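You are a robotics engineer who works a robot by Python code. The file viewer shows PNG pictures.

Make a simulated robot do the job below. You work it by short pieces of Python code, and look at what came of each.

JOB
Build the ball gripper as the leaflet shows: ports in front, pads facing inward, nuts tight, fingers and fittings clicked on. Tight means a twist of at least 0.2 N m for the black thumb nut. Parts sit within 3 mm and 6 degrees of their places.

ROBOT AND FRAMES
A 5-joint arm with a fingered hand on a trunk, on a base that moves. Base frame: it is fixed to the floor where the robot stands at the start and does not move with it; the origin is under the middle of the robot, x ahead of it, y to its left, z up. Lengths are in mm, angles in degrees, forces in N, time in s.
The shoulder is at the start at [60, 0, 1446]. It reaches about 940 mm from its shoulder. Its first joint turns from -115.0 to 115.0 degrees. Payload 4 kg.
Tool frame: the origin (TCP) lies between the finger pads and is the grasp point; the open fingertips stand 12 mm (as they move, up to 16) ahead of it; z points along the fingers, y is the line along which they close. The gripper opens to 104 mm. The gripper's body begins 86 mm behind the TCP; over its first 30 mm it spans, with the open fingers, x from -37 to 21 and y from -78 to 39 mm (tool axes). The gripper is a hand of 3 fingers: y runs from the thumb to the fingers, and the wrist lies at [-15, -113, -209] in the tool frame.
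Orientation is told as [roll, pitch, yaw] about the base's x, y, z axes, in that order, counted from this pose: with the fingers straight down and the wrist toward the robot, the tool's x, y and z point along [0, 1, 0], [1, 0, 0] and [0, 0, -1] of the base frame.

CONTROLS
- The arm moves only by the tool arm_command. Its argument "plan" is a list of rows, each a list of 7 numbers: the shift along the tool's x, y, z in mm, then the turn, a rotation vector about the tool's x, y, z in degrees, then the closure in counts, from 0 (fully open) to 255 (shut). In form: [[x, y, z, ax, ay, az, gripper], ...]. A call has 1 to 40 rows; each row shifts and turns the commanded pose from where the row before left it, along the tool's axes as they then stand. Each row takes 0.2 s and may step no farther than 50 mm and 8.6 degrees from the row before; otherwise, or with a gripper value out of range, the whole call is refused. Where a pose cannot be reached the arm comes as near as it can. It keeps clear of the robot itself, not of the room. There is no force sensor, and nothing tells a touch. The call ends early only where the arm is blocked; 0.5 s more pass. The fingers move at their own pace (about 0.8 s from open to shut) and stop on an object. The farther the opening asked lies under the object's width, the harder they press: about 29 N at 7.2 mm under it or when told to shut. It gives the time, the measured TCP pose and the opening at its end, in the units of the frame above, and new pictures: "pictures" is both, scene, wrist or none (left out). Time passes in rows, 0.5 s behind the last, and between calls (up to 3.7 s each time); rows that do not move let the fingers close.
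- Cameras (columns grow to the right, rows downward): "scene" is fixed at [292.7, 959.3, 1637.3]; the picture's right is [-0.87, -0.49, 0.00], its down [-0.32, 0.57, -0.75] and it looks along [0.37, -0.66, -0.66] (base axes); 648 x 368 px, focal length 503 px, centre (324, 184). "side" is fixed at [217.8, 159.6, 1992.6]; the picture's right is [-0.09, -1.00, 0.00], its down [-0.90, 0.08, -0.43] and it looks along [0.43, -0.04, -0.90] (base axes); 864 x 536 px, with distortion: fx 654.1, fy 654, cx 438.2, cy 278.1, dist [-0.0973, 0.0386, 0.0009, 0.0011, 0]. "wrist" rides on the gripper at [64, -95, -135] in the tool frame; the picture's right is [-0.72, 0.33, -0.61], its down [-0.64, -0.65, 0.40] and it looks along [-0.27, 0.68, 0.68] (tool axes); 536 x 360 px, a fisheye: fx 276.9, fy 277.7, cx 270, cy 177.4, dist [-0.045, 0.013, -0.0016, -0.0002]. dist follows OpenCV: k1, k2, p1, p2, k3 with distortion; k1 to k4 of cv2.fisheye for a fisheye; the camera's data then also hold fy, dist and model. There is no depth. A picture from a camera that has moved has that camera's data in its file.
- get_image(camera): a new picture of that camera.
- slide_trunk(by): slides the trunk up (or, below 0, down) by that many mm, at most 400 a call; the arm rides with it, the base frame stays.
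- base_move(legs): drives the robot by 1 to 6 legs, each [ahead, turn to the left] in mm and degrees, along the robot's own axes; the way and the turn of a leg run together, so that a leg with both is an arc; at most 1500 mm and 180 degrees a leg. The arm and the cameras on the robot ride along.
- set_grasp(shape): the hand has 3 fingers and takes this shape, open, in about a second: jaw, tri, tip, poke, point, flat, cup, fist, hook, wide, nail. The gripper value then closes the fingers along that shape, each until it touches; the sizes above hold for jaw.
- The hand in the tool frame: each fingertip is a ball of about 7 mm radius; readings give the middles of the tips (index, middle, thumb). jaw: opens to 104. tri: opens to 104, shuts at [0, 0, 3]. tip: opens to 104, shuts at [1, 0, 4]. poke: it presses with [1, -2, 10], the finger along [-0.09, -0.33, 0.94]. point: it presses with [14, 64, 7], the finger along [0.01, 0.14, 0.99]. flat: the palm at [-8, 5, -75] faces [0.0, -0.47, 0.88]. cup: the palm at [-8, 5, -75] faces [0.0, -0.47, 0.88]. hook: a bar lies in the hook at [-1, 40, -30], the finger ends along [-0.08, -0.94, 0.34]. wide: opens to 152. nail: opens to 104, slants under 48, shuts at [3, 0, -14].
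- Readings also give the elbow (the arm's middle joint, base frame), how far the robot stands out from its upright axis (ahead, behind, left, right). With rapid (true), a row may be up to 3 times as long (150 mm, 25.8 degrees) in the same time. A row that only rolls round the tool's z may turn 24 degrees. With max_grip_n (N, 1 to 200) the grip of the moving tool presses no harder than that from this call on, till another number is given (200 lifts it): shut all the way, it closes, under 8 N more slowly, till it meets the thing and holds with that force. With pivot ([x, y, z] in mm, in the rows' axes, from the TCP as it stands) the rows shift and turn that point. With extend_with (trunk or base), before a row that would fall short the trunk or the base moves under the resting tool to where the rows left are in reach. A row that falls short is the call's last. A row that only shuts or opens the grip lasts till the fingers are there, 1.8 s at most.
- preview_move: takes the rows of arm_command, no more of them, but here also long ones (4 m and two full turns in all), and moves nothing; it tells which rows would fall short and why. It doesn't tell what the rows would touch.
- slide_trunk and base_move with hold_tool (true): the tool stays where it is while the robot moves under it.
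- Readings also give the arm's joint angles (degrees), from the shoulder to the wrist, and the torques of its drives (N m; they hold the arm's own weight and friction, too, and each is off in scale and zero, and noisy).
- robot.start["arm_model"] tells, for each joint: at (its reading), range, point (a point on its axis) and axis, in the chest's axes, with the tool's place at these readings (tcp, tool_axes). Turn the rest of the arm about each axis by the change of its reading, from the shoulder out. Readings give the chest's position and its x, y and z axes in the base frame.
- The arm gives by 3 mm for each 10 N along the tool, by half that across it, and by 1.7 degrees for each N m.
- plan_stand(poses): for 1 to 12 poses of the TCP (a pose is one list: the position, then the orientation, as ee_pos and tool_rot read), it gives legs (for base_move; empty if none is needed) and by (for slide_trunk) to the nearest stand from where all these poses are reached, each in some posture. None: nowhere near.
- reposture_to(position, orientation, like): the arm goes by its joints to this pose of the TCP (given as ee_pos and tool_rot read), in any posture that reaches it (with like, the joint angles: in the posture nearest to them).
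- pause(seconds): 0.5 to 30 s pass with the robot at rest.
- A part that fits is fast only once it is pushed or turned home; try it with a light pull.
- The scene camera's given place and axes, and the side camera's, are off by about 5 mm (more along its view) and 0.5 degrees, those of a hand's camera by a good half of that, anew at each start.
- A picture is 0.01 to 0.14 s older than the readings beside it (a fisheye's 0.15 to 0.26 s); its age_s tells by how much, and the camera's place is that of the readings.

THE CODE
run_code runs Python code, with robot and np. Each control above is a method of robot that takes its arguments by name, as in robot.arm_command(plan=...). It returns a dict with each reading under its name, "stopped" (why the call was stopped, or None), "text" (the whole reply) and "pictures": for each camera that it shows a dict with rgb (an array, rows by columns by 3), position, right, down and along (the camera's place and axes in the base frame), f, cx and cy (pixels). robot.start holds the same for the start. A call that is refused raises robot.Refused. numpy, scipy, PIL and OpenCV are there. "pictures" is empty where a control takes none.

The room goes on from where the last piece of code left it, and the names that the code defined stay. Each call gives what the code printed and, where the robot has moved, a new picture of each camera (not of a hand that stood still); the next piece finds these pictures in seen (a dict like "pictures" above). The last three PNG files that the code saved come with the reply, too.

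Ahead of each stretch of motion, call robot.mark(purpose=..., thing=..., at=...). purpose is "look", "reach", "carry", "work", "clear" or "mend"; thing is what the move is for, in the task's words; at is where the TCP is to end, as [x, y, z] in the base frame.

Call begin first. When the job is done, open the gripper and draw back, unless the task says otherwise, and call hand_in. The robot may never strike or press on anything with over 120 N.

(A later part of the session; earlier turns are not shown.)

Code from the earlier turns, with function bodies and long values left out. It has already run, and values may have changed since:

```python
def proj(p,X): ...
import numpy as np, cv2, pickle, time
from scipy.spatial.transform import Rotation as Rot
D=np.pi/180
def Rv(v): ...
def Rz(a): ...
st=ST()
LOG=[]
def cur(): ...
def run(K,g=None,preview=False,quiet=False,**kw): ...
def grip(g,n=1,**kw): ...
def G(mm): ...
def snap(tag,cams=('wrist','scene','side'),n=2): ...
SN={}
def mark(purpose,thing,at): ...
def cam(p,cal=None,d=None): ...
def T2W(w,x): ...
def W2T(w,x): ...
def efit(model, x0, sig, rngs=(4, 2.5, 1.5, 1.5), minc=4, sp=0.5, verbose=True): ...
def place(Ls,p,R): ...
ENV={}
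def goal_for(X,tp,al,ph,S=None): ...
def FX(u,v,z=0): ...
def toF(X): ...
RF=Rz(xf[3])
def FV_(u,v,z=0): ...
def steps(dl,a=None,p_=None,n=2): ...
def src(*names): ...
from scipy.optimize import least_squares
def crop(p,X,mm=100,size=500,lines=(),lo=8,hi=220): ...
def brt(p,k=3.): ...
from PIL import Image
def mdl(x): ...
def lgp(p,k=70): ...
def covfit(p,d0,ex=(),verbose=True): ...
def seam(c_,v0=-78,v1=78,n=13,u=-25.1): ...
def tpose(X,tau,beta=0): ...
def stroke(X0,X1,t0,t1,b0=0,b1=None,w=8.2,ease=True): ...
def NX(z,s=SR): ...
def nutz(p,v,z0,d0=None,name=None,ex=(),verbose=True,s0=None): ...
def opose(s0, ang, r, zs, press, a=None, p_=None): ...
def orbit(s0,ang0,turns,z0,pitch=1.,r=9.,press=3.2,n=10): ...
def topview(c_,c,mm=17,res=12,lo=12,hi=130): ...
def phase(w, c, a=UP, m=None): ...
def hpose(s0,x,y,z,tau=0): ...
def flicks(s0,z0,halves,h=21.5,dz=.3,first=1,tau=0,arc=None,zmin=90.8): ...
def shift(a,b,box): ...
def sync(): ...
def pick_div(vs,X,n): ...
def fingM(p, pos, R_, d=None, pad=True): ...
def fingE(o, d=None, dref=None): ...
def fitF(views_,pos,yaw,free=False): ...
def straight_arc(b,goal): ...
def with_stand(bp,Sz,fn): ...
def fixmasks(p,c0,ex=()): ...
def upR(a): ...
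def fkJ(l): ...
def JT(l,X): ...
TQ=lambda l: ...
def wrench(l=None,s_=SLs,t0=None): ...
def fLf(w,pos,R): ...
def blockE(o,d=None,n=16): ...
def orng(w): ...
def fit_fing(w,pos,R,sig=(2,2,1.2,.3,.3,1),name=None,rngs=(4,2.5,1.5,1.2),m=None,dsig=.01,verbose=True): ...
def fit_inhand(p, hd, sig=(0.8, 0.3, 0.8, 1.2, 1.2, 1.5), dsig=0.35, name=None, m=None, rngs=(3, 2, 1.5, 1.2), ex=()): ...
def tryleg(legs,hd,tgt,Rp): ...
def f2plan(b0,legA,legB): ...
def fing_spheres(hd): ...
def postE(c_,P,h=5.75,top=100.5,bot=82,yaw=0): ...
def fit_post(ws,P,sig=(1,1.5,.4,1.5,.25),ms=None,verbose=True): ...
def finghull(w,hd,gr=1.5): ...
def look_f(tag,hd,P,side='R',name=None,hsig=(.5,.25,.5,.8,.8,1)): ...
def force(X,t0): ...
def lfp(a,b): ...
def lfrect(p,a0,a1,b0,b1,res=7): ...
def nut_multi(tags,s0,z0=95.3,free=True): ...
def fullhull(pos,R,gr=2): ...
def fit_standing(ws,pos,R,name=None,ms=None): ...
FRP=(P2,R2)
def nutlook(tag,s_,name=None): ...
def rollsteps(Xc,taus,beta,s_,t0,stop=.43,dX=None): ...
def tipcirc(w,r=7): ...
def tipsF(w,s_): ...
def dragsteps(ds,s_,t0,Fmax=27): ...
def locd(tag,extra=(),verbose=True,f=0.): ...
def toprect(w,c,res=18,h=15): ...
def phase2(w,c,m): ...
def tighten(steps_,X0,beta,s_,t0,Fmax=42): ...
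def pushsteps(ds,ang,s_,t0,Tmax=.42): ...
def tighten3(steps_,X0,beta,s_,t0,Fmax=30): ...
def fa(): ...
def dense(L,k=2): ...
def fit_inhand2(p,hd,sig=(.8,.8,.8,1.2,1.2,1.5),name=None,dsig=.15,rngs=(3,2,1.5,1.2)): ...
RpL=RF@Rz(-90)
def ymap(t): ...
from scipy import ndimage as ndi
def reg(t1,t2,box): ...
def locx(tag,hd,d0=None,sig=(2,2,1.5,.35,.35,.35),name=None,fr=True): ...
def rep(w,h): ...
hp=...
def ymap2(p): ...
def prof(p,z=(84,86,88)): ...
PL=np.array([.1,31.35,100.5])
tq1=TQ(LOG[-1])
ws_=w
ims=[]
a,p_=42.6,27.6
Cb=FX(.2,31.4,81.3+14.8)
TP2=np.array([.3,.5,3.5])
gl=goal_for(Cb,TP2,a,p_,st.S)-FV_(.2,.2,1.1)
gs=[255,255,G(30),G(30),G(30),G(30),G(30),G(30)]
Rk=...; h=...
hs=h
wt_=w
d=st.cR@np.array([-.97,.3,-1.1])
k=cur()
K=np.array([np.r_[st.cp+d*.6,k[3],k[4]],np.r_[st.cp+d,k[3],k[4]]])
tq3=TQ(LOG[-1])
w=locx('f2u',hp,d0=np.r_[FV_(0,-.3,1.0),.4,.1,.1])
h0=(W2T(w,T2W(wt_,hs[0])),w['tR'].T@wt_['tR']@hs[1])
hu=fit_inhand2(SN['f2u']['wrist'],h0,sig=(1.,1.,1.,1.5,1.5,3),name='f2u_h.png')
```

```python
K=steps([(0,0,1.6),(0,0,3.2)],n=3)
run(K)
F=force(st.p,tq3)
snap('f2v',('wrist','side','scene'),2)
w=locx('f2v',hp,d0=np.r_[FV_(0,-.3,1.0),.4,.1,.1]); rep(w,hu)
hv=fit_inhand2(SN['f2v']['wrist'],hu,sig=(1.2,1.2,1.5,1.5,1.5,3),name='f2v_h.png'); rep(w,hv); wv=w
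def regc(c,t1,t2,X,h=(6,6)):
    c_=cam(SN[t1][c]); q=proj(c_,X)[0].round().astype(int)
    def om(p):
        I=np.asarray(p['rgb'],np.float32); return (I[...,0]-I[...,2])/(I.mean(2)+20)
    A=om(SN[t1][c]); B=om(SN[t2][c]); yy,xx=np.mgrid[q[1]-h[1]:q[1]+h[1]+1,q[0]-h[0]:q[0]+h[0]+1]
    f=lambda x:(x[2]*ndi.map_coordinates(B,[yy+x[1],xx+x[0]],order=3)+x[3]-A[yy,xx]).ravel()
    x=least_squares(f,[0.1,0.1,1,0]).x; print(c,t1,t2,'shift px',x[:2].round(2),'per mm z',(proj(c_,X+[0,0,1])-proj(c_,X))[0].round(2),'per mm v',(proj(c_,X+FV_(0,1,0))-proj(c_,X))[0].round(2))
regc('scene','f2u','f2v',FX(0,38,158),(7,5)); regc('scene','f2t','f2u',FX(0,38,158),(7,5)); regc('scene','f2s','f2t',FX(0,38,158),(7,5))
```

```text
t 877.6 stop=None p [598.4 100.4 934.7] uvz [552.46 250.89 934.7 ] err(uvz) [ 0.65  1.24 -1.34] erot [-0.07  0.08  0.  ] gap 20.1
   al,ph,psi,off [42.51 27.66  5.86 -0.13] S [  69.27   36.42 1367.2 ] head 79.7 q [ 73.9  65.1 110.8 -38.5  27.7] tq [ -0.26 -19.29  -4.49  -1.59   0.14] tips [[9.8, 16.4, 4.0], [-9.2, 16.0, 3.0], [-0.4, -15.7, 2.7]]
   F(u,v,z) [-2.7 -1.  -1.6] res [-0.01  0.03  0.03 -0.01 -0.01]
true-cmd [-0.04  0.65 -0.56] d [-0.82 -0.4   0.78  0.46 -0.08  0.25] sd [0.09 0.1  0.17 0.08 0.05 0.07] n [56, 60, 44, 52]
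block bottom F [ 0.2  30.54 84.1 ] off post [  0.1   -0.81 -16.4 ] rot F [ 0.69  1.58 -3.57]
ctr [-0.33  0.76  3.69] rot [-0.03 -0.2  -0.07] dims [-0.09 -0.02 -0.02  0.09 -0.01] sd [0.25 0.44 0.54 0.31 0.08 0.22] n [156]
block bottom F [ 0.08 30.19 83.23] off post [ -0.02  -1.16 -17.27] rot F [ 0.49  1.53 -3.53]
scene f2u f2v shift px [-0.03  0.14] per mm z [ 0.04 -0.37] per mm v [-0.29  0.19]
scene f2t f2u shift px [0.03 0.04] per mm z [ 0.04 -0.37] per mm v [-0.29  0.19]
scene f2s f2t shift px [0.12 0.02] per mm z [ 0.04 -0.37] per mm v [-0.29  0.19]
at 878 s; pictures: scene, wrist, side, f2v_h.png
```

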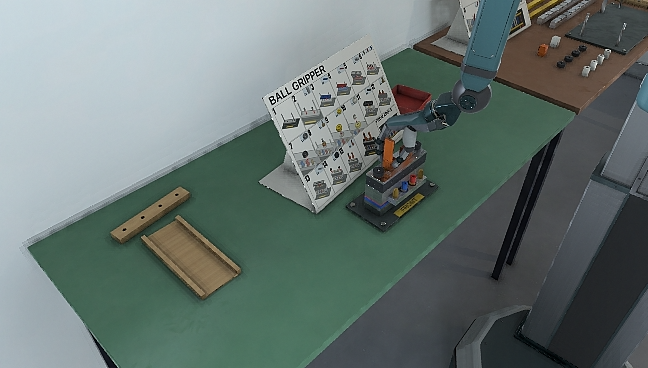

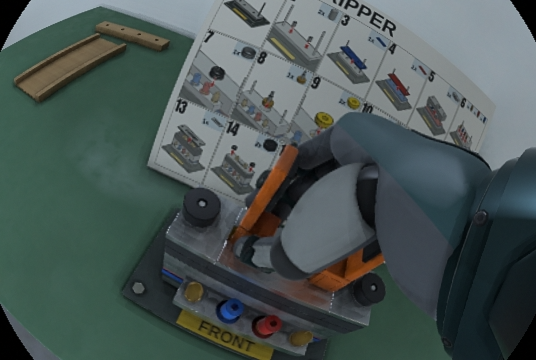

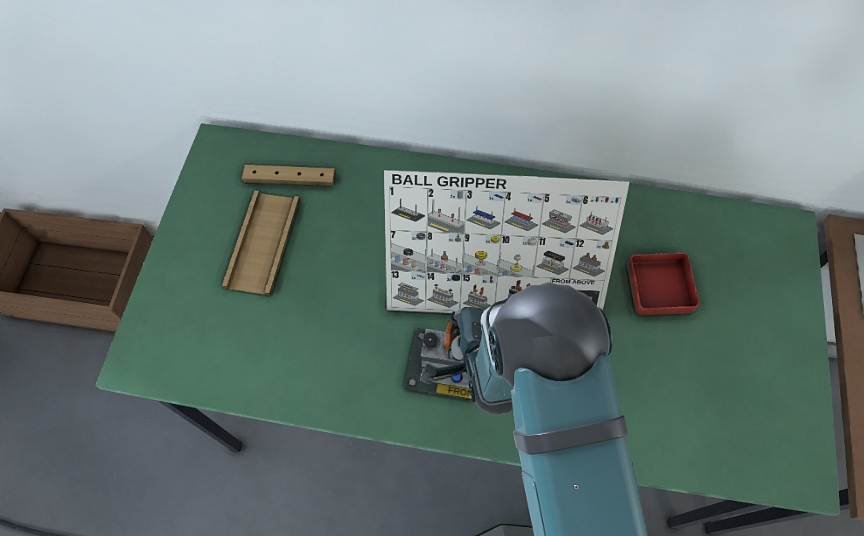

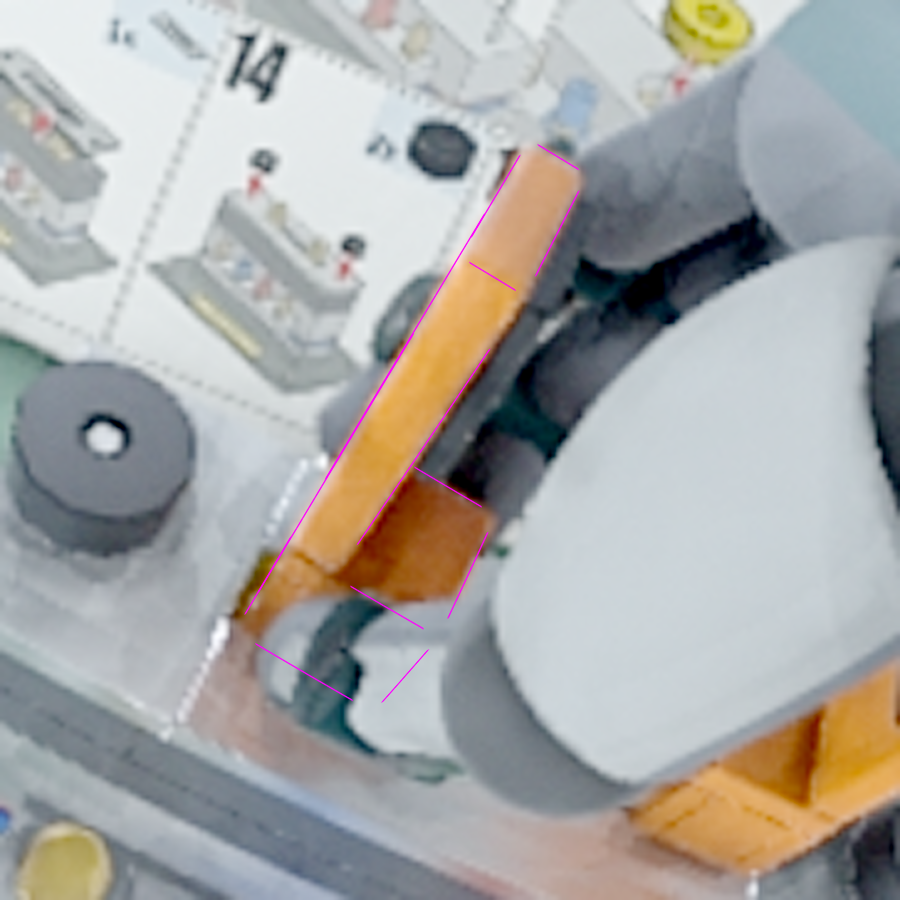

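```python
def om(p):
    q=dict(p); I=np.asarray(p['rgb'],np.float32); o=np.clip(128+(I[...,0]-I[...,2])/(I.mean(2)+20)*90,0,255); q['rgb']=np.repeat(o[...,None],3,2); q.pop('_E',None); return q
print('FRP',toF(FRP[0]),RF.T@Rot.from_matrix(FRP[1]@(RF@Rz(90)).T).as_rotvec()/D)
regc('scene','f2m','f2t',FX(0,36,158),(8,6)); regc('side','f2m','f2t',FX(0,36,158),(4,10))
cs=cam(SN['f2t']['scene']); cd=cam(SN['f2t']['side'])
for c_ in(cs,cd):
    X=FX(0,36,158); print([(proj(c_,X+FV_(*e))-proj(c_,X))[0].round(3) for e in np.eye(3)])
ims=[]
for t,v_ in(('f2m',27.9),('f2o',31),('f2s',31),('f2t',30.7),('f2v',30.4)):
    r_=[]
    for c in('side','scene'):
        c_=cam(SN[t][c]); pos=FX(0,v_,82.5); o=(c_['position']-pos)@RpL
        r_.append(crop(c_,FX(0,36,140),36,400,lines=place(dense(fingE(o)),pos,RpL),lo=10,hi=230))
    ims.append(np.vstack(r_))
Image.fromarray(np.hstack(ims)).save('f2_hist.png')
for t in ('f1_e','f1_f','f1_g','f1_h','f1_i','f1_j','f1_k','f1_l'): print(t,list(SN[t].keys()),toF(SN[t]['wrist']['cp']).round(1),toF(SN[t]['wrist']['tp']).round(1))
for l in LOG:
    if 776<l['clock']<788: print(round(l['clock'],1),toF(l['cp']).round(1),toF(np.array(l['ee_pos'])).round(1),TQ(l).round(2))
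for l in LOG:
    if 858<l['clock']: print(round(l['clock'],1),toF(l['cp']).round(1),toF(np.array(l['ee_pos'])).round(1),TQ(l).round(2))
```

```text
FRP [  0.26 -31.6   83.19] [-0.05  0.97 -2.01]
scene f2m f2t shift px [-0.41  0.08] per mm z [ 0.04 -0.37] per mm v [-0.29  0.19]
side f2m f2t shift px [-1.48 -0.63] per mm z [ 0.01 -0.22] per mm v [-0.6 -0.1]
[array([-0.36, -0.19]), array([-0.28,  0.19]), array([ 0.04, -0.37])]
[array([ 0.1 , -0.56]), array([-0.6, -0.1]), array([ 0.01, -0.22])]
f1_e ['wrist', 'scene', 'side'] [ -0.1 -31.8 126.6] [ -0.3 -32.2 128. ]
f1_f ['wrist'] [ -1.8 -32.9 117.7] [ -2.3 -33.  118.8]
f1_g ['wrist'] [ -0.3 -31.6 115.6] [  0.  -32.4 117. ]
f1_h ['wrist'] [ -0.3 -31.5 109.6] [ -1.9 -31.4 109.8]
f1_i ['wrist'] [ -0.1 -31.4  95.1] [ -0.2 -32.2  99.3]
f1_j ['wrist'] [  0.1 -32.2  88.1] [ -0.  -31.4  97. ]
f1_k ['wrist'] [  0.1 -29.8 103.3] [  0.2 -31.6 101.4]
f1_l ['wrist', 'scene'] [ -0.4 -70.4 110.4] [  0.1 -70.4 111.1]
776.5 [ -0.1 -31.8 126.6] [ -0.3 -32.2 128. ] [ -0.08 -14.43  -1.09  -0.74   0.02]
777.9 [ -1.8 -32.9 117.7] [ -2.3 -33.  118.8] [ -0.9  -14.34  -1.45  -0.59   0.13]
778.7 [ -0.3 -31.6 115.6] [  0.  -32.4 117. ] [ -0.11 -15.2   -1.13  -0.68   0.  ]
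779.8 [ -0.3 -31.5 109.6] [ -1.9 -31.4 109.8] [ -0.14 -15.11  -1.33  -0.78   0.02]
781.3 [ -0.1 -31.4  95.1] [ -0.2 -32.2  99.3] [ -0.27 -13.01  -1.91  -0.24   0.04]
782.4 [  0.1 -32.2  88.1] [ -0.  -31.4  97. ] [ 0.92 -5.95  0.1   1.44 -0.1 ]
783.9 [  0.1 -29.8 103.3] [  0.2 -31.6 101.4] [ -1.36 -17.57  -2.48  -1.65   0.12]
784.8 [  0.1 -29.2  99.1] [ -0.1 -30.5 100.1] [ -1.16 -15.56  -2.05  -0.91   0.15]
787.7 [ -0.4 -70.4 110.4] [  0.1 -70.4 111.1] [ -0.07 -15.09  -1.29  -0.77   0.06]
858.4 [ -0.4  30.2 127.9] [ -0.1  31.3 129.1] [ -0.19 -16.21  -2.86  -0.82  -0.01]
859.5 [ -2.2  26.9 118.2] [ -0.6  28.3 119. ] [ -0.46 -17.06  -2.88  -0.73   0.03]
860.8 [ -2.   26.9 111.2] [ -1.9  28.9 111.2] [ -0.76 -16.86  -2.1   -0.65   0.02]
862.9 [-1.4 26.9 90.2] [-1.5 29.7 98.2] [ 0.05 -9.17  0.47  1.39 -0.24]
863.8 [-1.4 26.9 87. ] [-1.4 29.8 97.7] [-0.14 -7.05  0.97  1.91 -0.31]
866.0 [ -1.4  30.2 102.8] [ -0.7  30.9 103.1] [ -0.42 -17.03  -2.81  -0.76   0.06]
867.5 [ -1.1  30.2 121.8] [ -1.2  31.1 121.6] [ -0.28 -16.74  -2.88  -0.75   0.02]
868.6 [ -1.2  30.1 119.1] [ -0.3  30.1 119. ] [ -0.25 -16.57  -2.71  -0.74   0.07]
870.1 [ -1.9  29.9 112.1] [ -2.3  30.4 112. ] [ -0.64 -16.51  -2.08  -0.6    0.01]
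872.4 [-1.5 30.3 84.5] [-2.4 31.2 96.4] [ 2.22 -5.51  1.16  2.28 -0.3 ]
874.9 [-0.6 29.8 98.2] [-0.6 31.5 99.2] [ -0.4  -16.55  -2.57  -0.81   0.  ]
875.7 [-0.4 28.6 99. ] [-1.2 28.9 98.8] [ -0.5  -16.9   -2.99  -0.82   0.05]
876.5 [-0.4 28.6 99. ] [-1.2 29.1 98.6] [ -0.32 -17.23  -2.64  -0.81   0.05]
877.6 [ -0.4  28.6 102.2] [  0.3  29.8 100.8] [ -0.26 -19.29  -4.49  -1.59   0.14]
at 878 s; pictures: f2_hist.png
```

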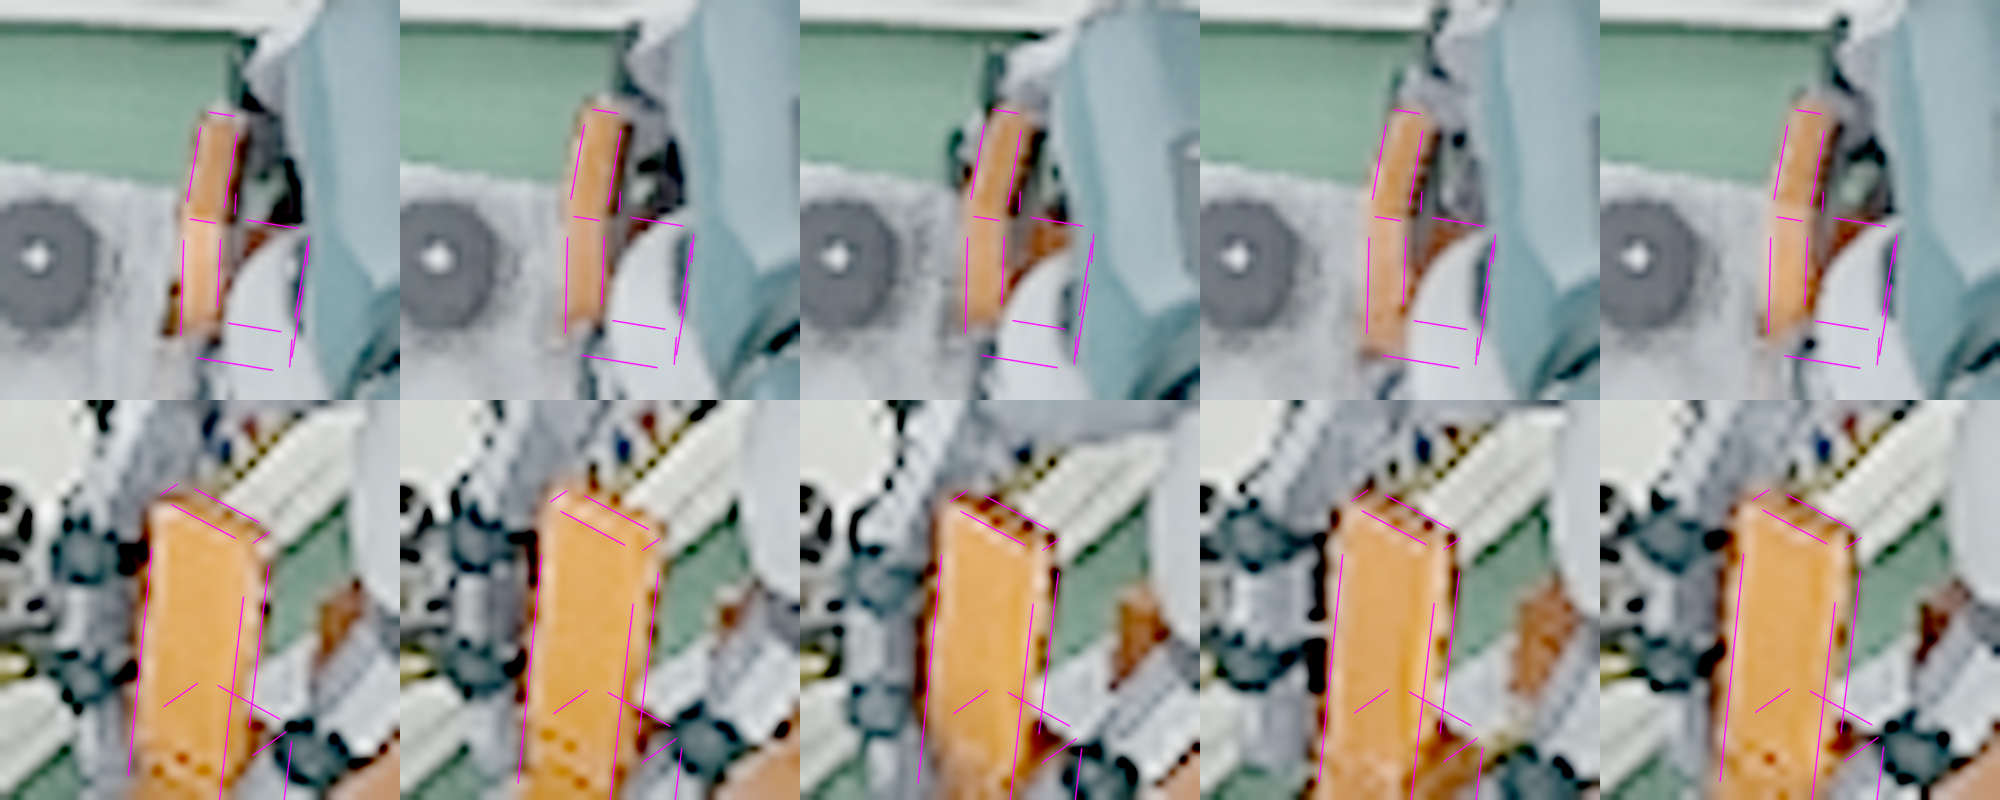

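```python
K=steps([(-.3,0,1.8),(-.5,0,3.6)],n=3)
run(K)
F=force(st.p,tq3)
snap('f2w',('wrist','side','scene'),2)
w=locx('f2w',hp,d0=np.r_[FV_(0,-.3,1.0),.4,.1,.1]); rep(w,hv)
hw_=fit_inhand2(SN['f2w']['wrist'],hv,sig=(1.2,1.2,1.8,1.5,1.5,3),name='f2w_h.png'); rep(w,hw_); ww_=w
regc('scene','f2u','f2w',FX(0,38,158),(7,5)); regc('scene','f2t','f2w',FX(0,38,158),(7,5))
```

```text
t 878.8 stop=None p [596.9 100.8 940.4] uvz [550.91 250.89 940.4 ] err(uvz) [-0.4   1.24  0.76] erot [ 0.13 -0.03 -0.01] gap 19.3
   al,ph,psi,off [42.67 27.76  5.87 -0.02] S [  69.17   36.39 1367.2 ] head 79.7 q [ 73.9  64.3 111.4 -38.4  27.7] tq [ -0.59 -16.33  -2.89  -0.63   0.04] tips [[9.8, 16.4, 4.0], [-8.7, 16.5, 4.0], [-0.4, -15.7, 2.7]]
   F(u,v,z) [-1.2 -1.1  3.2] res [ 0.01 -0.14 -0.07  0.02  0.01]
true-cmd [0.59 0.29 0.44] d [ 0.71 -1.18 -0.32  0.34  0.12 -0.03] sd [0.09 0.09 0.17 0.08 0.05 0.07] n [57, 61, 44, 57]
block bottom F [ 0.2  29.84 87.83] off post [  0.1   -1.51 -12.67] rot F [ 0.52  1.58 -3.79]
ctr [-0.11  1.    3.43] rot [-0.63  0.17 -0.37] dims [-0.02 -0.08  0.01  0.37 -0.02] sd [0.26 0.45 0.56 0.31 0.08 0.23] n [156]
block bottom F [ 0.61 30.   88.15] off post [  0.51  -1.35 -12.35] rot F [ 0.7   0.86 -3.64]
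scene f2u f2w shift px [ 0.31 -0.05] per mm z [ 0.04 -0.37] per mm v [-0.29  0.19]
scene f2t f2w shift px [ 0.31 -0.41] per mm z [ 0.04 -0.37] per mm v [-0.29  0.19]
at 879 s; pictures: scene, wrist, side, f2w_h.png
```

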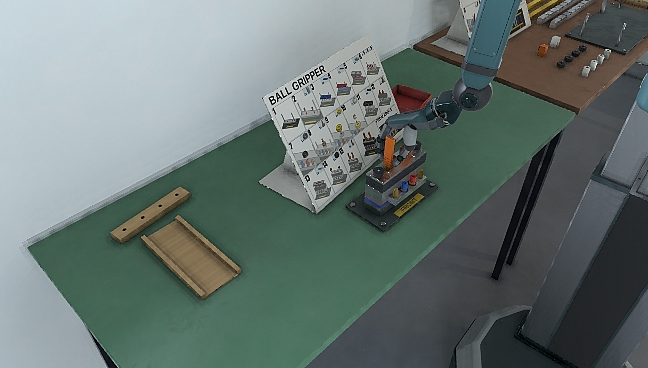

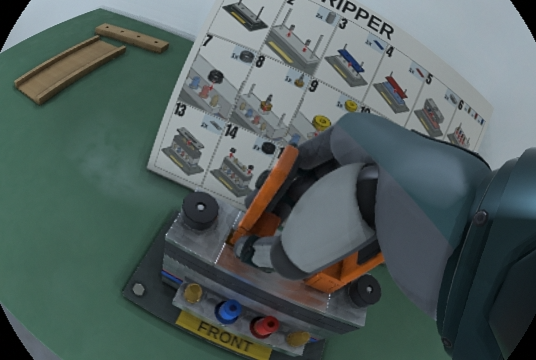

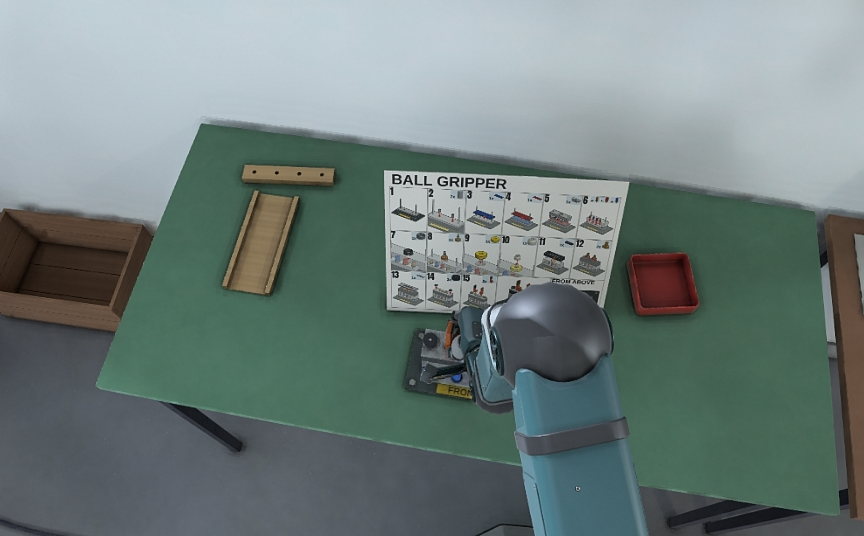

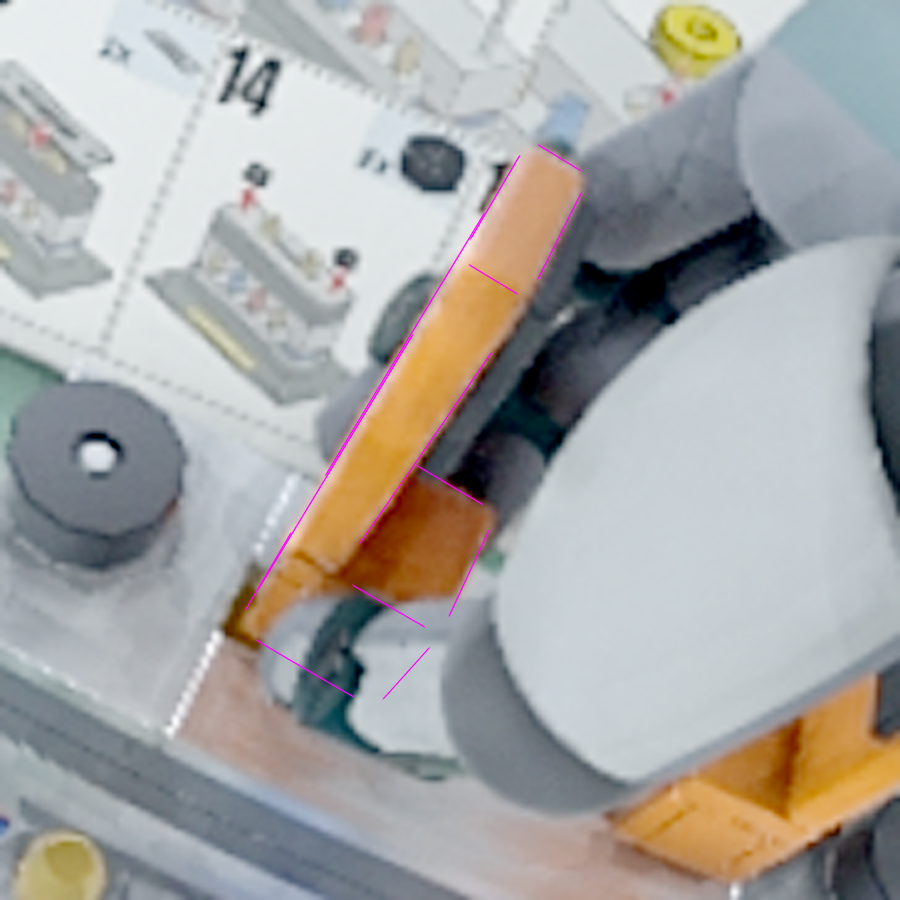

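```python
print([t for t in SN.keys()])
print(len(LOG))
for nm in('redp','bluep','silRp','silLp'): print(nm,toF(ENV[nm][0]).round(1),ENV[nm][2])
for i,l in enumerate(LOG):
    f=toF(np.array(l['ee_pos']))
    if -50<f[0]<-20 and abs(f[1])<60 and 25<f[2]<110 and l['clock']<560:
        print(i,round(l['clock'],1),l['shape'],l['finger_gap'],toF(l['cp']).round(1),(f-toF(l['cp'])).round(1),TQ(l).round(2))
```

```text
['a1', 'a2', 'a3', 'a4', 'a5', 'a6', 'a7', 'a8', 'a9', 'a10', 'a11', 'b1', 'b2', 'b3', 'b4', 'b5', 'c1', 'c2', 'c3', 'c4', 'c5', 'c6', 'c6s', 'c7', 'c8', 'c9', 'c10', 'c11', 'd1', 'd2', 'd3', 'd4', 'd5', 'd6', 'd7', 'd9', 'd10', 'e1', 'e2', 'e3', 'e4', 'e5', 'e6', 'e7', 'e8', 'e9', 'e10', 'e11', 't0', 'f0', 'f1', 'f2', 'f3', 'f4', 'f5', 'f6', 'f7', 'f8', 'f9', 'f10', 'f11', 'f12', 'f13', 'f14', 'f15', 'f16', 'f17', 'f18', 'f19', 'pred', 'qred', 'g1', 'g2', 'g3', 'g4', 'g5', 'g6', 'g7', 'g8', 'pblue', 'qblue', 'h1', 'h2', 'h3', 'h4', 'h5', 'h6', 'h7', 'h8', 'h9', 'psilL', 'qsilL', 'i1', 'i2', 'j1', 'j2', 'j3', 'j4', 'j5', 'j6', 'j7', 'j8', 'j9', 'k1', 'k2', 'k3', 'r0', 'r1', 'r2', 'r3', 'r4', 'r5', 'r6', 'r7', 'r8', 'r9', 'r10', 'r11', 'r12', 'r13', 'r14', 'r15', 's1', 's2', 's3', 's4', 's5', 's6', 's7', 't1', 't2', 't3', 't4', 't5', 't6', 't7', 't8', 't9', 't10', 't11', 'u1', 'u2', 'u3', 'u4', 'u5', 'u6', 'u7', 'v1', 'v2', 'v3', 'v4', 'v5', 'v7', 'v8', 'v9', 'v10', 'v10b', 'v11', 'c2b', 'c3x', 'c8s', 'h10', 'h11', 'h12', 'h13', 'h13b', 'h14', 'h15', 'h16', 's8', 's9', 's10', 's11', 's12', 's13', 's14', 's15', 's16', 's17', 's17b', 's18', 's19', 's20', 's21', 's22', 's23', 's24', 'cv0', 'cv1', 'cv4', 'cv5', 'cv6', 'cv7', 'cv8', 'cv9', 'cv11', 'cv13', 'cv14', 'cv15', 'cv16', 'nu1', 'nu2', 'nu3', 'nu4', 'nu12', 'nu13', 'nu16', 'nu18', 'nu19', 'nu20', 'nu21', 'nu22',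 'nu23', 'nu25', 'nu26', 'nu27', 'nu28', 'nu29', 'nu31', 'nu32', 'nu34', 'nu35', 'nu36', 'nu39', 'nu40', 'nu41', 'nu42', 'nu43', 'nv1', 'nv2', 'nv3', 'nv4', 'nv6', 'nv7', 'tmp', 'nv8', 'nv10', 'nv11', 'nv12', 'nv13', 'nv14', 'nv15', 'nv16', 'nv17', 'nv18', 'nL_a', 'nL_b', 'nL_c', 'nL_d', 'nL_e', 'nL_f', 'f1_a', 'f1_b', 'f1_c', 'f1_d', 'f1_e', 'f1_f', 'f1_g', 'f1_h', 'f1_i', 'f1_j', 'f1_k', 'f1_l', 'nR_a', 'nR_b', 'nR_c', 'nR_d', 'nR_e', 'nR_f', 'nL_g', 'nL_h', 'nL_i', 'nL_j', 'nL_k', 'nL_l', 'nL_m', 'nL_n', 'nL_o', 'nL_p', 'nL_q', 'nL_r', 'nL_s', 'nL_t', 'nL_u', 'nL_v', 'nL_w', 'f2_0', 'f2_1', 'f2_2', 'f2_a', 'f2z', 'f2g', 'f2h', 'f2i', 'f2j', 'f2k', 'f2k2', 'f2l', 'f2m', 'f2n', 'f2o', 'f2p', 'f2q', 'f2r', 'f2s', 'f2t', 'f2u', 'f2v', 'f2w']
415
redp [-38.6 -15.3  35.9] [6.5  6.5  9.75]
bluep [-38.6  16.6  35.9] [6.5  6.5  9.75]
silRp [-38.6 -47.4  37.1] [ 6.  6. 11.]
silLp [-38.6  48.7  37.1] [ 6.  6. 11.]
67 173.2 tip 9.4 [-40.3 -45.   65.7] [0.3 1.2 1.5] [ -0.39 -14.94   0.99  -0.67   0.03]
68 174.1 tip 9.4 [-42.8 -46.8  55.2] [0.2 0.7 1.2] [ -0.28 -14.49   0.83  -0.65   0.03]
69 175.4 tip 9.8 [-42.8 -46.8  46.2] [0.5 0.  3.6] [ -0.8  -11.73   0.94   0.09   0.  ]
70 176.3 tip 9.4 [-42.4 -46.4  41.7] [0.2 0.2 6.3] [-1.22 -9.16  1.56  1.16 -0.02]
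71 177.6 tip 4.2 [-42.4 -46.4  50.2] [ 0.4  0.6 -0.4] [ -0.88 -14.11   0.89  -0.72   0.08]
72 180.0 tip 8.5 [-40.8 -46.4  47. ] [-0.4  1.3  0.1] [ -0.34 -14.6    0.82  -0.59   0.06]
73 181.7 tip 12.3 [-32.5 -43.4  52.5] [-0.3  1.9  1. ] [ -0.41 -14.42   0.53  -0.6    0.05]
74 182.8 tip 5.3 [-32.5 -43.4  52.5] [-0.2  1.9  1. ] [ -0.2  -14.27   0.62  -0.63   0.01]
75 184.2 tip 5.3 [-38.3 -49.4  56.7] [0.4 1.2 0.6] [ -0.45 -14.67   0.83  -0.67   0.04]
76 185.3 tip 5.2 [-38.3 -49.4  49.2] [1.4 2.3 2.6] [ -0.34 -13.79   0.87  -0.25   0.05]
77 186.8 tip 5.2 [-40.  -51.5  48. ] [1.3 1.3 1.5] [ -0.28 -14.99   0.27  -0.76   0.03]
78 188.0 tip 5.3 [-39.3 -47.3  43.5] [0.9 0.  1.4] [ -0.59 -12.85   2.16  -0.04   0.  ]
79 189.1 tip 5.1 [-39.3 -46.5  36.5] [ 0.6 -0.3  5.1] [-0.81 -8.57  3.02  1.46 -0.09]
80 190.1 tip 4.8 [-39.3 -46.5  46. ] [-1.2  1.3 -0.1] [ -0.35 -14.51   2.78  -0.29   0.07]
81 190.8 tip 4.7 [-39.3 -47.5  49.5] [ 0.7  0.5 -3. ] [ -0.73 -14.55   2.09  -0.48   0.12]
82 191.7 tip 25.0 [-39.3 -47.5  47.5] [ 1.2  1.1 -0.9] [ -0.11 -14.92   0.78  -0.71  -0.02]
86 205.1 tip 5.4 [-39.8 -16.5  57.8] [ 2.4 -0.3  1.9] [ -0.52 -14.45   1.44  -0.67   0.02]
87 206.4 tip 4.6 [-39.8 -19.3  47.8] [1.2 1.4 2.6] [ -0.53 -14.46   1.55  -0.72   0.09]
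88 207.4 tip 4.5 [-38.8 -16.5  41.8] [0.2 1.1 1.2] [  0.3  -12.55   1.15  -0.19  -0.07]
89 208.6 tip 6.3 [-38.8 -16.   33.3] [-0.3 -1.4  5.8] [-0.13 -8.69  1.58  1.34 -0.18]
90 209.8 tip 6.2 [-38.8 -16.   46.8] [-0.6 -0.2  1.7] [ -0.38 -13.33   1.89  -0.34   0.05]
91 210.8 tip 19.3 [-38.8 -14.8  45.8] [-0.1  0.  -0.1] [ -0.49 -14.28   1.42  -0.58   0.  ]
92 211.4 tip 18.8 [-38.8 -16.3  47.8] [ 1.4  0.1 -1. ] [ -0.25 -14.14   0.96  -0.54   0.03]
93 212.7 tip 5.8 [-38.8 -16.3  47.8] [ 1.4 -0.5 -1.1] [ -0.56 -12.98   2.34  -0.36   0.05]
94 213.9 tip 6.3 [-38.8 -15.5  34.8] [ 1.5 -1.   8.6] [-0.86 -6.46  2.57  1.81 -0.14]
95 215.3 tip 6.2 [-38.8 -15.5  48.3] [ 0.5  1.3 -1.8] [ -0.11 -13.5    3.31  -0.41  -0.04]
96 216.2 tip 5.7 [-38.3 -17.5  49.1] [ 0.3  1.9 -2.1] [  0.52 -15.31   1.71  -0.92  -0.04]
97 217.1 tip 22.7 [-38.3 -14.5  47.1] [-0.7  1.8 -0.3] [ -0.58 -13.65   1.26  -0.61   0.03]
101 230.5 tip 10.2 [-39.8  15.5  59. ] [-1.4  1.3  0.8] [ -0.25 -12.68   1.87  -0.57   0.03]
102 231.8 tip 10.2 [-36.6  14.2  50.2] [0.  0.7 0.2] [ -0.49 -13.75   1.71  -0.66   0.05]
103 233.1 tip 10.3 [-37.1  14.2  45.2] [0.3 0.4 2.2] [ -0.49 -13.51   1.26  -0.59   0.05]
104 234.2 tip 11.0 [-37.1  14.9  33.4] [ 1.9 -0.2  7.5] [ 0.86 -8.52  0.64  1.19 -0.3 ]
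105 235.5 tip 9.5 [-38.6  13.7  47.9] [ 2.8  0.2 -0.5] [  2.39 -15.24   1.78  -1.12  -0.27]
106 236.6 tip 16.9 [-38.6  14.5  46.4] [ 0.  -1.   0.5] [ -0.13 -13.27   1.82  -0.66   0.01]
107 237.8 tip 25.1 [-39.3  17.8  46.4] [-0.6 -0.   0. ] [  0.17 -14.01   1.39  -0.6    0.03]
108 238.8 tip 19.1 [-39.3  14.6  46.4] [ 0.2 -1.1  0.2] [ -0.24 -13.71   1.64  -0.7    0.04]
109 240.1 tip 8.7 [-39.3  14.6  46.4] [ 0.3 -1.6 -0.2] [ -0.49 -12.79   1.97  -0.4    0.04]
110 241.4 tip 8.6 [-39.3  15.4  33.6] [-1.  -0.2  4. ] [-0.24 -8.71  1.4   0.93 -0.08]
111 242.7 tip 8.7 [-39.3  14.1  45.1] [-0.8  1.4 -2. ] [ -0.7  -14.63   1.87  -1.29   0.13]
112 244.1 tip 21.9 [-39.3  18.1  50.1] [ 0.8 -0.5  0.9] [ -0.35 -13.25   1.91  -0.6    0.03]
116 257.4 tip 0.1 [-39.8  47.5  60.1] [-0.  -1.3  0.1] [ -0.41 -12.87   2.45  -0.66  -0.01]
145 346.1 tip 10.0 [-38.9  47.6  55.7] [-0.8  0.  -0.2] [ -0.5  -12.46   3.38  -0.57   0.09]
146 347.4 tip 10.0 [-37.5  46.9  48.2] [-1.1  0.9 -0.8] [ -0.42 -11.66   2.99  -0.66   0.07]
147 349.0 tip 8.6 [-38.4  47.7  33.9] [-1.1  0.7  5.4] [-0.43 -7.88  1.11  1.46 -0.08]
148 350.0 tip 7.6 [-38.4  46.7  45.4] [ 0.5  0.7 -2.6] [ -0.92 -12.9    2.78  -1.16   0.14]
149 351.5 tip 20.1 [-38.4  47.2  42.9] [-0.4  1.8 -1.4] [ -0.43 -12.99   1.3   -0.94   0.08]
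at 879 s; pictures: none, as the robot has not moved
```

```python
src('JT','TQ','fit_inhand','dense')
def handmask(w):
    m2=np.zeros(w['rgb'].shape[:2],np.uint8); t=proj(w,T2W(w,w['tips'][2:3]))[0]; cv2.line(m2,tuple(np.round(t).astype(int).tolist()),(290,262),1,29)
    cv2.fillPoly(m2,[np.array([(360,160),(330,168),(300,190),(284,215),(277,240),(270,260),(300,296),(378,246)],np.int32)],1); return m2
def fit_onpost(tag,v0,z0,yaw0,su=.25,st_=.8,name=None,u0=-.1):
    w=cam(SN[tag]['wrist']); q=brt(w,1.5); m=handmask(w); cc=np.array([0,0,10.])
    def mk_(x):
        R_=Rv(RF@(x[3:6]+[.5,1.,yaw0])*D)@RpL; return FX(u0+x[0],v0+x[1],z0+10+x[2])-R_@cc,R_
    P0_,R0_=mk_(np.zeros(6)); o=(w['position']-P0_)@R0_
    x=efit(lambda x:[(q,place(dense(fingE(o)),*mk_(x)),m)],np.zeros(6),(su,1,1.5,st_,st_,2),rngs=(2.5,2,1.5,1.2),verbose=False,minc=3)
    P_,R_=mk_(x); print(tag,'bottom',toF(P_).round(2),'rot',(x[3:]+[.5,1,yaw0]).round(2),'sd',efit.sd.round(2),'n',int(efit.dat[0][2].sum()),'TCP',toF(w['tp']).round(2))
    return P_,R_
for t,v0,z0,y0 in(('f2l',28,94.3,-.4),('f2m',27.7,82,-1.4),('f2n',27.7,82,-2.2),('f2o',30.9,86.5,0),('f2r',30.3,95.2,-.5),('f2s',31.5,82,-4.4),('f2t',30.65,82.5,-4.6),('f2u',30.2,82.7,-3.6),('f2v',30.2,83,-3.5),('f2w',30,88,-3.6)):
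    fit_onpost(t,v0,z0,y0)
```

```text
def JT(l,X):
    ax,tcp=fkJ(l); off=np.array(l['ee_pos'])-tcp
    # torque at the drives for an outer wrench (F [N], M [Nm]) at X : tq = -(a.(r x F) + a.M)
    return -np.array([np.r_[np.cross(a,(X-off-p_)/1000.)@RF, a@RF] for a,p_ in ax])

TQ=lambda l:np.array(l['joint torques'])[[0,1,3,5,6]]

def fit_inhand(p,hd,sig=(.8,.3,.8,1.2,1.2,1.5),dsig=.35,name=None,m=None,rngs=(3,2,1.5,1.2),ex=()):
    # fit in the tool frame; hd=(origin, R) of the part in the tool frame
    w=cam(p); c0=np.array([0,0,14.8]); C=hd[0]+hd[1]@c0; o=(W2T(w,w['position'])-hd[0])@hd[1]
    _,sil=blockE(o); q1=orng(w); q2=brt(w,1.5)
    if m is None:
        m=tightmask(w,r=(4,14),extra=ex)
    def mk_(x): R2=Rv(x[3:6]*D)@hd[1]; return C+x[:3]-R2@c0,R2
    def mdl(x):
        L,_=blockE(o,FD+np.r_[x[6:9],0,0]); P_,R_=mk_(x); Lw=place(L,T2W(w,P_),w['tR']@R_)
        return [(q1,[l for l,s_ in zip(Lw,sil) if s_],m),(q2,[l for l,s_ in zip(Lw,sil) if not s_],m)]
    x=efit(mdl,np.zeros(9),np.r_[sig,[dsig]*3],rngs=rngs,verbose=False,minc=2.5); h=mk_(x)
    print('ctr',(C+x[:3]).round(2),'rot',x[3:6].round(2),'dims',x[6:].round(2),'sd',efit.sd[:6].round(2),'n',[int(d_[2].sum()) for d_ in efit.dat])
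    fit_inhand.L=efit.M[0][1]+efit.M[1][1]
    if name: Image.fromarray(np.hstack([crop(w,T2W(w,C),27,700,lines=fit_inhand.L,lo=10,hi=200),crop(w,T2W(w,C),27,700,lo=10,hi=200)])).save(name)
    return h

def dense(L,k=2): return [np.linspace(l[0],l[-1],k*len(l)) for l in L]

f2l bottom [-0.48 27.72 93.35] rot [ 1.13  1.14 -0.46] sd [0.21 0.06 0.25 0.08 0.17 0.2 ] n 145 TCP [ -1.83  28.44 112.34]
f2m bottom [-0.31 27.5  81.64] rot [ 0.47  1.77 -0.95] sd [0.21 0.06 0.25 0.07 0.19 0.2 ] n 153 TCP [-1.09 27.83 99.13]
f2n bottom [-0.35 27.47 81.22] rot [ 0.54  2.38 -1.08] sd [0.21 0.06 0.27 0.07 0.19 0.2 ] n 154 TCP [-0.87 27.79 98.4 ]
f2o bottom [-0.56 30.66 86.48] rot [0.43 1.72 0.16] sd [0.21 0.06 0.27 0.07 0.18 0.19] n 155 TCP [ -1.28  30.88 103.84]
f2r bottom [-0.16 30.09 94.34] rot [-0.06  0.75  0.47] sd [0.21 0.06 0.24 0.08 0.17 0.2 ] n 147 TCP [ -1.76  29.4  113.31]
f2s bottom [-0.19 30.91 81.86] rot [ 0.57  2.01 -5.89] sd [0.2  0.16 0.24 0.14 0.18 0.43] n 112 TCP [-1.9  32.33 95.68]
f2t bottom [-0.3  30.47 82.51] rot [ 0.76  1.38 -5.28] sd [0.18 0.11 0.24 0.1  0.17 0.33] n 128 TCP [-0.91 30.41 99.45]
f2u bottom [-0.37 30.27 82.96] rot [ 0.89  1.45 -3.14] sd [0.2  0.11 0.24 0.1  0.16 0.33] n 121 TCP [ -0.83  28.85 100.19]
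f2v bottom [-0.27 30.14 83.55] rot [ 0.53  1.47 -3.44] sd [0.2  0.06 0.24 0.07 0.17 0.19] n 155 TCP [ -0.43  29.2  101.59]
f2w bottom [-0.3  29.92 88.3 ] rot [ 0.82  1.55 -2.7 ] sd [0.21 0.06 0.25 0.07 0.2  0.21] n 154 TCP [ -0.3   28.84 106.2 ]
at 879 s; pictures: none, as the robot has not moved
```

```python
mark('work','orange finger',FX(.1,31,123))
K=steps([(0,.6,2),(0,.7,7.5),(0,.7,13),(0,.7,16.5),(0,.7,18.2)],n=3)
run(K)
tq2=TQ(LOG[-1])
snap('f2x',('wrist','side','scene'),2)
w=locx('f2x',hw_,d0=np.r_[FV_(0,-.3,1.0),.4,.1,.1]); rep(w,hw_); wx=w
hx=fit_inhand2(SN['f2x']['wrist'],hw_,sig=(.8,.8,.8,1.5,1.5,2.5),name='f2x_h.png'); rep(w,hx)
for t in ('f2j','f2p','f2x'):
    pr=prof(SN[t]['scene']); i=np.argmax(pr>.33); print(t,'edge px',(i-1+(.33-pr[i-1])/(pr[i]-pr[i-1]))*.5)
pos=T2W(w,hx[0]); Rk=w['tR']@hx[1]
ims=[]
for c in('side','scene'):
    c_=cam(SN['f2x'][c]); o=(c_['position']-pos)@Rk
    Lf=place(dense(fingE(o)),pos,Rk)
    ims.append(crop(c_,pos+[0,0,25],55,900,lines=list(Lf)+postE(c_,PL),lo=10,hi=230))
Image.fromarray(np.hstack(ims)).save('f2x_fixed.png')
```

```text
t 880.6 stop=None p [596.6 100.7 958.1] uvz [550.65 250.72 958.1 ] err(uvz) [-0.66  0.37  0.26] erot [ 0.13 -0.03  0.02] gap 19.3
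   al,ph,psi,off [42.67 27.65  5.82  0.08] S [  69.17   36.39 1367.2 ] head 79.7 q [ 73.8  61.2 113.5 -37.3  27.8] tq [ -0.36 -16.23  -2.97  -0.71   0.04] tips [[9.8, 16.4, 4.0], [-8.7, 16.5, 4.0], [-0.4, -15.7, 2.7]]
Traceback (most recent call last):
  File "code562", line 6, in <module>
    w=locx('f2x',hw_,d0=np.r_[FV_(0,-.3,1.0),.4,.1,.1]); rep(w,hw_); wx=w
  File "code541", line 6, in locx
    m1,m2=fixmasks(p,c_,ex); pb=brt(p,1.5); La=place(LCV,*cvpose())
          ~~~~~~~~^^^^^^^^^
  File "code441", line 2, in fixmasks
    def fixmasks(p,c0,ex=()): return _fixmasks(p,c0,list(ex)+[nuthull(FX(0,-70.3,95.5),14)])
                                     ~~~~~~~~~^^^^^^^^^^^^^^^^^^^^^^^^^^^^^^^^^^^^^^^^^^^^^^
  File "code387", line 10, in fixmasks
    m1=handmask(p,e1+exh); m2=handmask(p,exh+e1+[stackhull(c0,82),ledgehull(c0),hullpx(c0,[circ(PORT[k_],9) for k_ in PORT]+[circ(PORT[k_]+[0,0,24],9) for k_ in PORT])])
TypeError: handmask() takes 1 positional argument but 2 were given
at 881 s; pictures: scene, wrist, side
```

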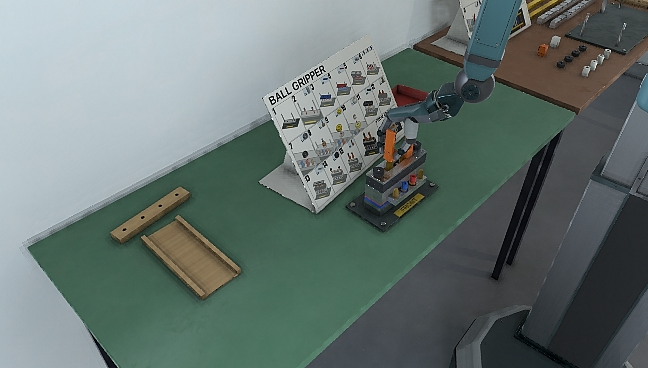

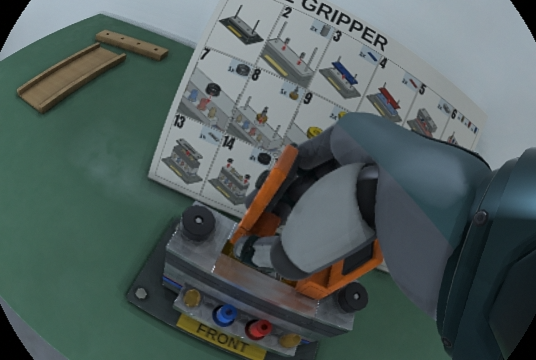

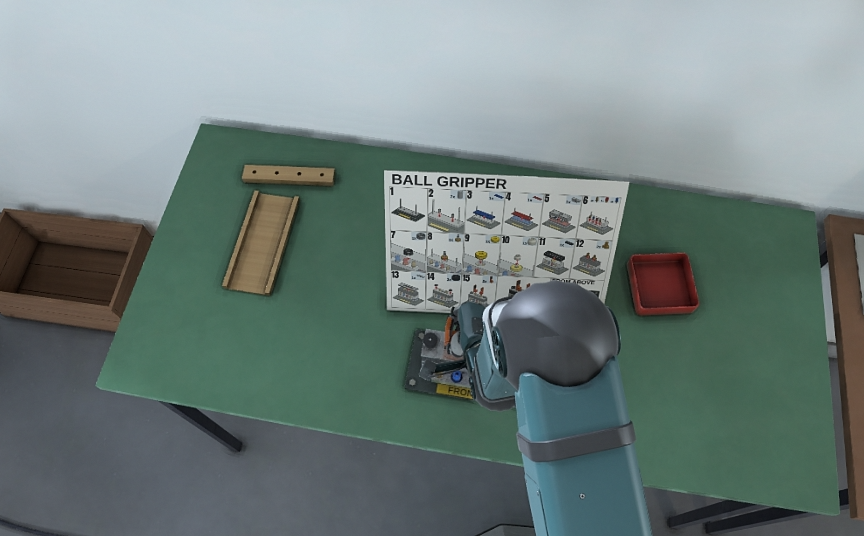

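```python
src('src')
import linecache
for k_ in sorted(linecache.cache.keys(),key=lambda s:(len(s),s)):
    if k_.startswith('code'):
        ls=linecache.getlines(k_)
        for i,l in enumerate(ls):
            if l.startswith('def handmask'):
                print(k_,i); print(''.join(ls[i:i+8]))
```

```text
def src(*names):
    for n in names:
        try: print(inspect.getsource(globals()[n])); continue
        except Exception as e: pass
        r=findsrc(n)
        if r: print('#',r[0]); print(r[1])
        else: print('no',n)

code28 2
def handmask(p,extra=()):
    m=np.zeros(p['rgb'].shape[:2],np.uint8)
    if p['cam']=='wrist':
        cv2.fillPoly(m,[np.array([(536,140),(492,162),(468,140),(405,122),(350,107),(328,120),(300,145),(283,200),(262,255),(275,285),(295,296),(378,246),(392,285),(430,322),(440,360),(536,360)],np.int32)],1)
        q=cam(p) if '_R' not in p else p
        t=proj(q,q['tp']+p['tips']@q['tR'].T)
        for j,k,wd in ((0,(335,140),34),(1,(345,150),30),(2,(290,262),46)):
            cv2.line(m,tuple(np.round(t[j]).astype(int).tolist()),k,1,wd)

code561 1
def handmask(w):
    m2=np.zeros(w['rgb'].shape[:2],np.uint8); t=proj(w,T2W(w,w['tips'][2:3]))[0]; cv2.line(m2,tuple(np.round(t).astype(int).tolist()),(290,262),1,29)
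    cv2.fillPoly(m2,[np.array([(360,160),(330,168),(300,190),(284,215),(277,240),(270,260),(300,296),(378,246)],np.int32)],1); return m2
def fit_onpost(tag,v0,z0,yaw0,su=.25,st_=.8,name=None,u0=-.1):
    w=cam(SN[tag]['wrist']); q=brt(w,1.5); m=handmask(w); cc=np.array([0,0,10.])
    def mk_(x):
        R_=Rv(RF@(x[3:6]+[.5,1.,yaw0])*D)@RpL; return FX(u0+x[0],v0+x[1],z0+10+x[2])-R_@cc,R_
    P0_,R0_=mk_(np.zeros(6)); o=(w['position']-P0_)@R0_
at 881 s; pictures: none, as the robot has not moved
```

```python
thumbmask=handmask
ls=linecache.getlines('code28'); j=3
while j<len(ls) and (ls[j].startswith(' ') or not ls[j].strip()): j+=1
txt=''.join(ls[2:j]); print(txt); exec(txt,globals())
def fit_onpost(tag,v0,z0,yaw0,su=.25,st_=.8,name=None,u0=-.1):
    w=cam(SN[tag]['wrist']); q=brt(w,1.5); m=thumbmask(w); cc=np.array([0,0,10.])
    def mk_(x):
        R_=Rv(RF@(x[3:6]+[.5,1.,yaw0])*D)@RpL; return FX(u0+x[0],v0+x[1],z0+10+x[2])-R_@cc,R_
    P0_,R0_=mk_(np.zeros(6)); o=(w['position']-P0_)@R0_
    x=efit(lambda x:[(q,place(dense(fingE(o)),*mk_(x)),m)],np.zeros(6),(su,1,1.5,st_,st_,2),rngs=(2.5,2,1.5,1.2),verbose=False,minc=3)
    P_,R_=mk_(x); print(tag,'bottom',toF(P_).round(2),'rot',(x[3:]+[.5,1,yaw0]).round(2),'n',int(efit.dat[0][2].sum()),'TCP',toF(w['tp']).round(2))
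    if name: Image.fromarray(crop(w,P_+[0,0,38],50,900,lines=efit.M[0][1],lo=10,hi=200)).save(name)
    return P_,R_
w=locx('f2x',hw_,d0=np.r_[FV_(0,-.3,1.0),.4,.1,.1]); rep(w,hw_); wx=w
hx=fit_inhand2(SN['f2x']['wrist'],hw_,sig=(.8,.8,.8,1.5,1.5,2.5),name='f2x_h.png'); rep(w,hx)
for t in ('f2j','f2p','f2x'):
    pr=prof(SN[t]['scene']); i=np.argmax(pr>.33); print(t,'edge px',(i-1+(.33-pr[i-1])/(pr[i]-pr[i-1]))*.5)
pos=T2W(w,hx[0]); Rk=w['tR']@hx[1]
ims=[]
for c in('side','scene'):
    c_=cam(SN['f2x'][c]); o=(c_['position']-pos)@Rk
    Lf=place(dense(fingE(o)),pos,Rk)
    ims.append(crop(c_,pos+[0,0,25],55,900,lines=list(Lf)+postE(c_,PL),lo=10,hi=230))
Image.fromarray(np.hstack(ims)).save('f2x_fixed.png')
```

```text
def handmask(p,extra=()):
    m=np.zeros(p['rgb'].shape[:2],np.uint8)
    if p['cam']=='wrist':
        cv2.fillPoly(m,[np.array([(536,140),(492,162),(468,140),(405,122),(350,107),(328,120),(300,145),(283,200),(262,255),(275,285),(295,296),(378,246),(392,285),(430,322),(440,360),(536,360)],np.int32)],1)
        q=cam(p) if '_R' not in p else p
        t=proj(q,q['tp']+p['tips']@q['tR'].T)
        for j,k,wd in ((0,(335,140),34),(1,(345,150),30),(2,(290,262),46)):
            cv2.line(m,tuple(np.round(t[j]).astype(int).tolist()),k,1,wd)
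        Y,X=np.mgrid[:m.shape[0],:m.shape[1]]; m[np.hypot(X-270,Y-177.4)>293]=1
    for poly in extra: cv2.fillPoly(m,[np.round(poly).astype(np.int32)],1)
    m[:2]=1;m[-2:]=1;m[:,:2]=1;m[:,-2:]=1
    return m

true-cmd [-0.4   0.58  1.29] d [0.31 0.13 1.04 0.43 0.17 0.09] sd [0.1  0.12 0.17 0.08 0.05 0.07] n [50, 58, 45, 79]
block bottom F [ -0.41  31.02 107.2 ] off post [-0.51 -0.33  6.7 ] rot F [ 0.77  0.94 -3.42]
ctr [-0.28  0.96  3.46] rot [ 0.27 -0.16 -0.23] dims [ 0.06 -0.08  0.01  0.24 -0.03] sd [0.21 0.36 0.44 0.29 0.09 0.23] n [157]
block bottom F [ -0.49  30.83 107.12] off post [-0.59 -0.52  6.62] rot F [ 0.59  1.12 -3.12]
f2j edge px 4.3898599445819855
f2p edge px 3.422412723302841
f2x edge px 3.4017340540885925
at 881 s; pictures: f2x_h.png, f2x_fixed.png
```

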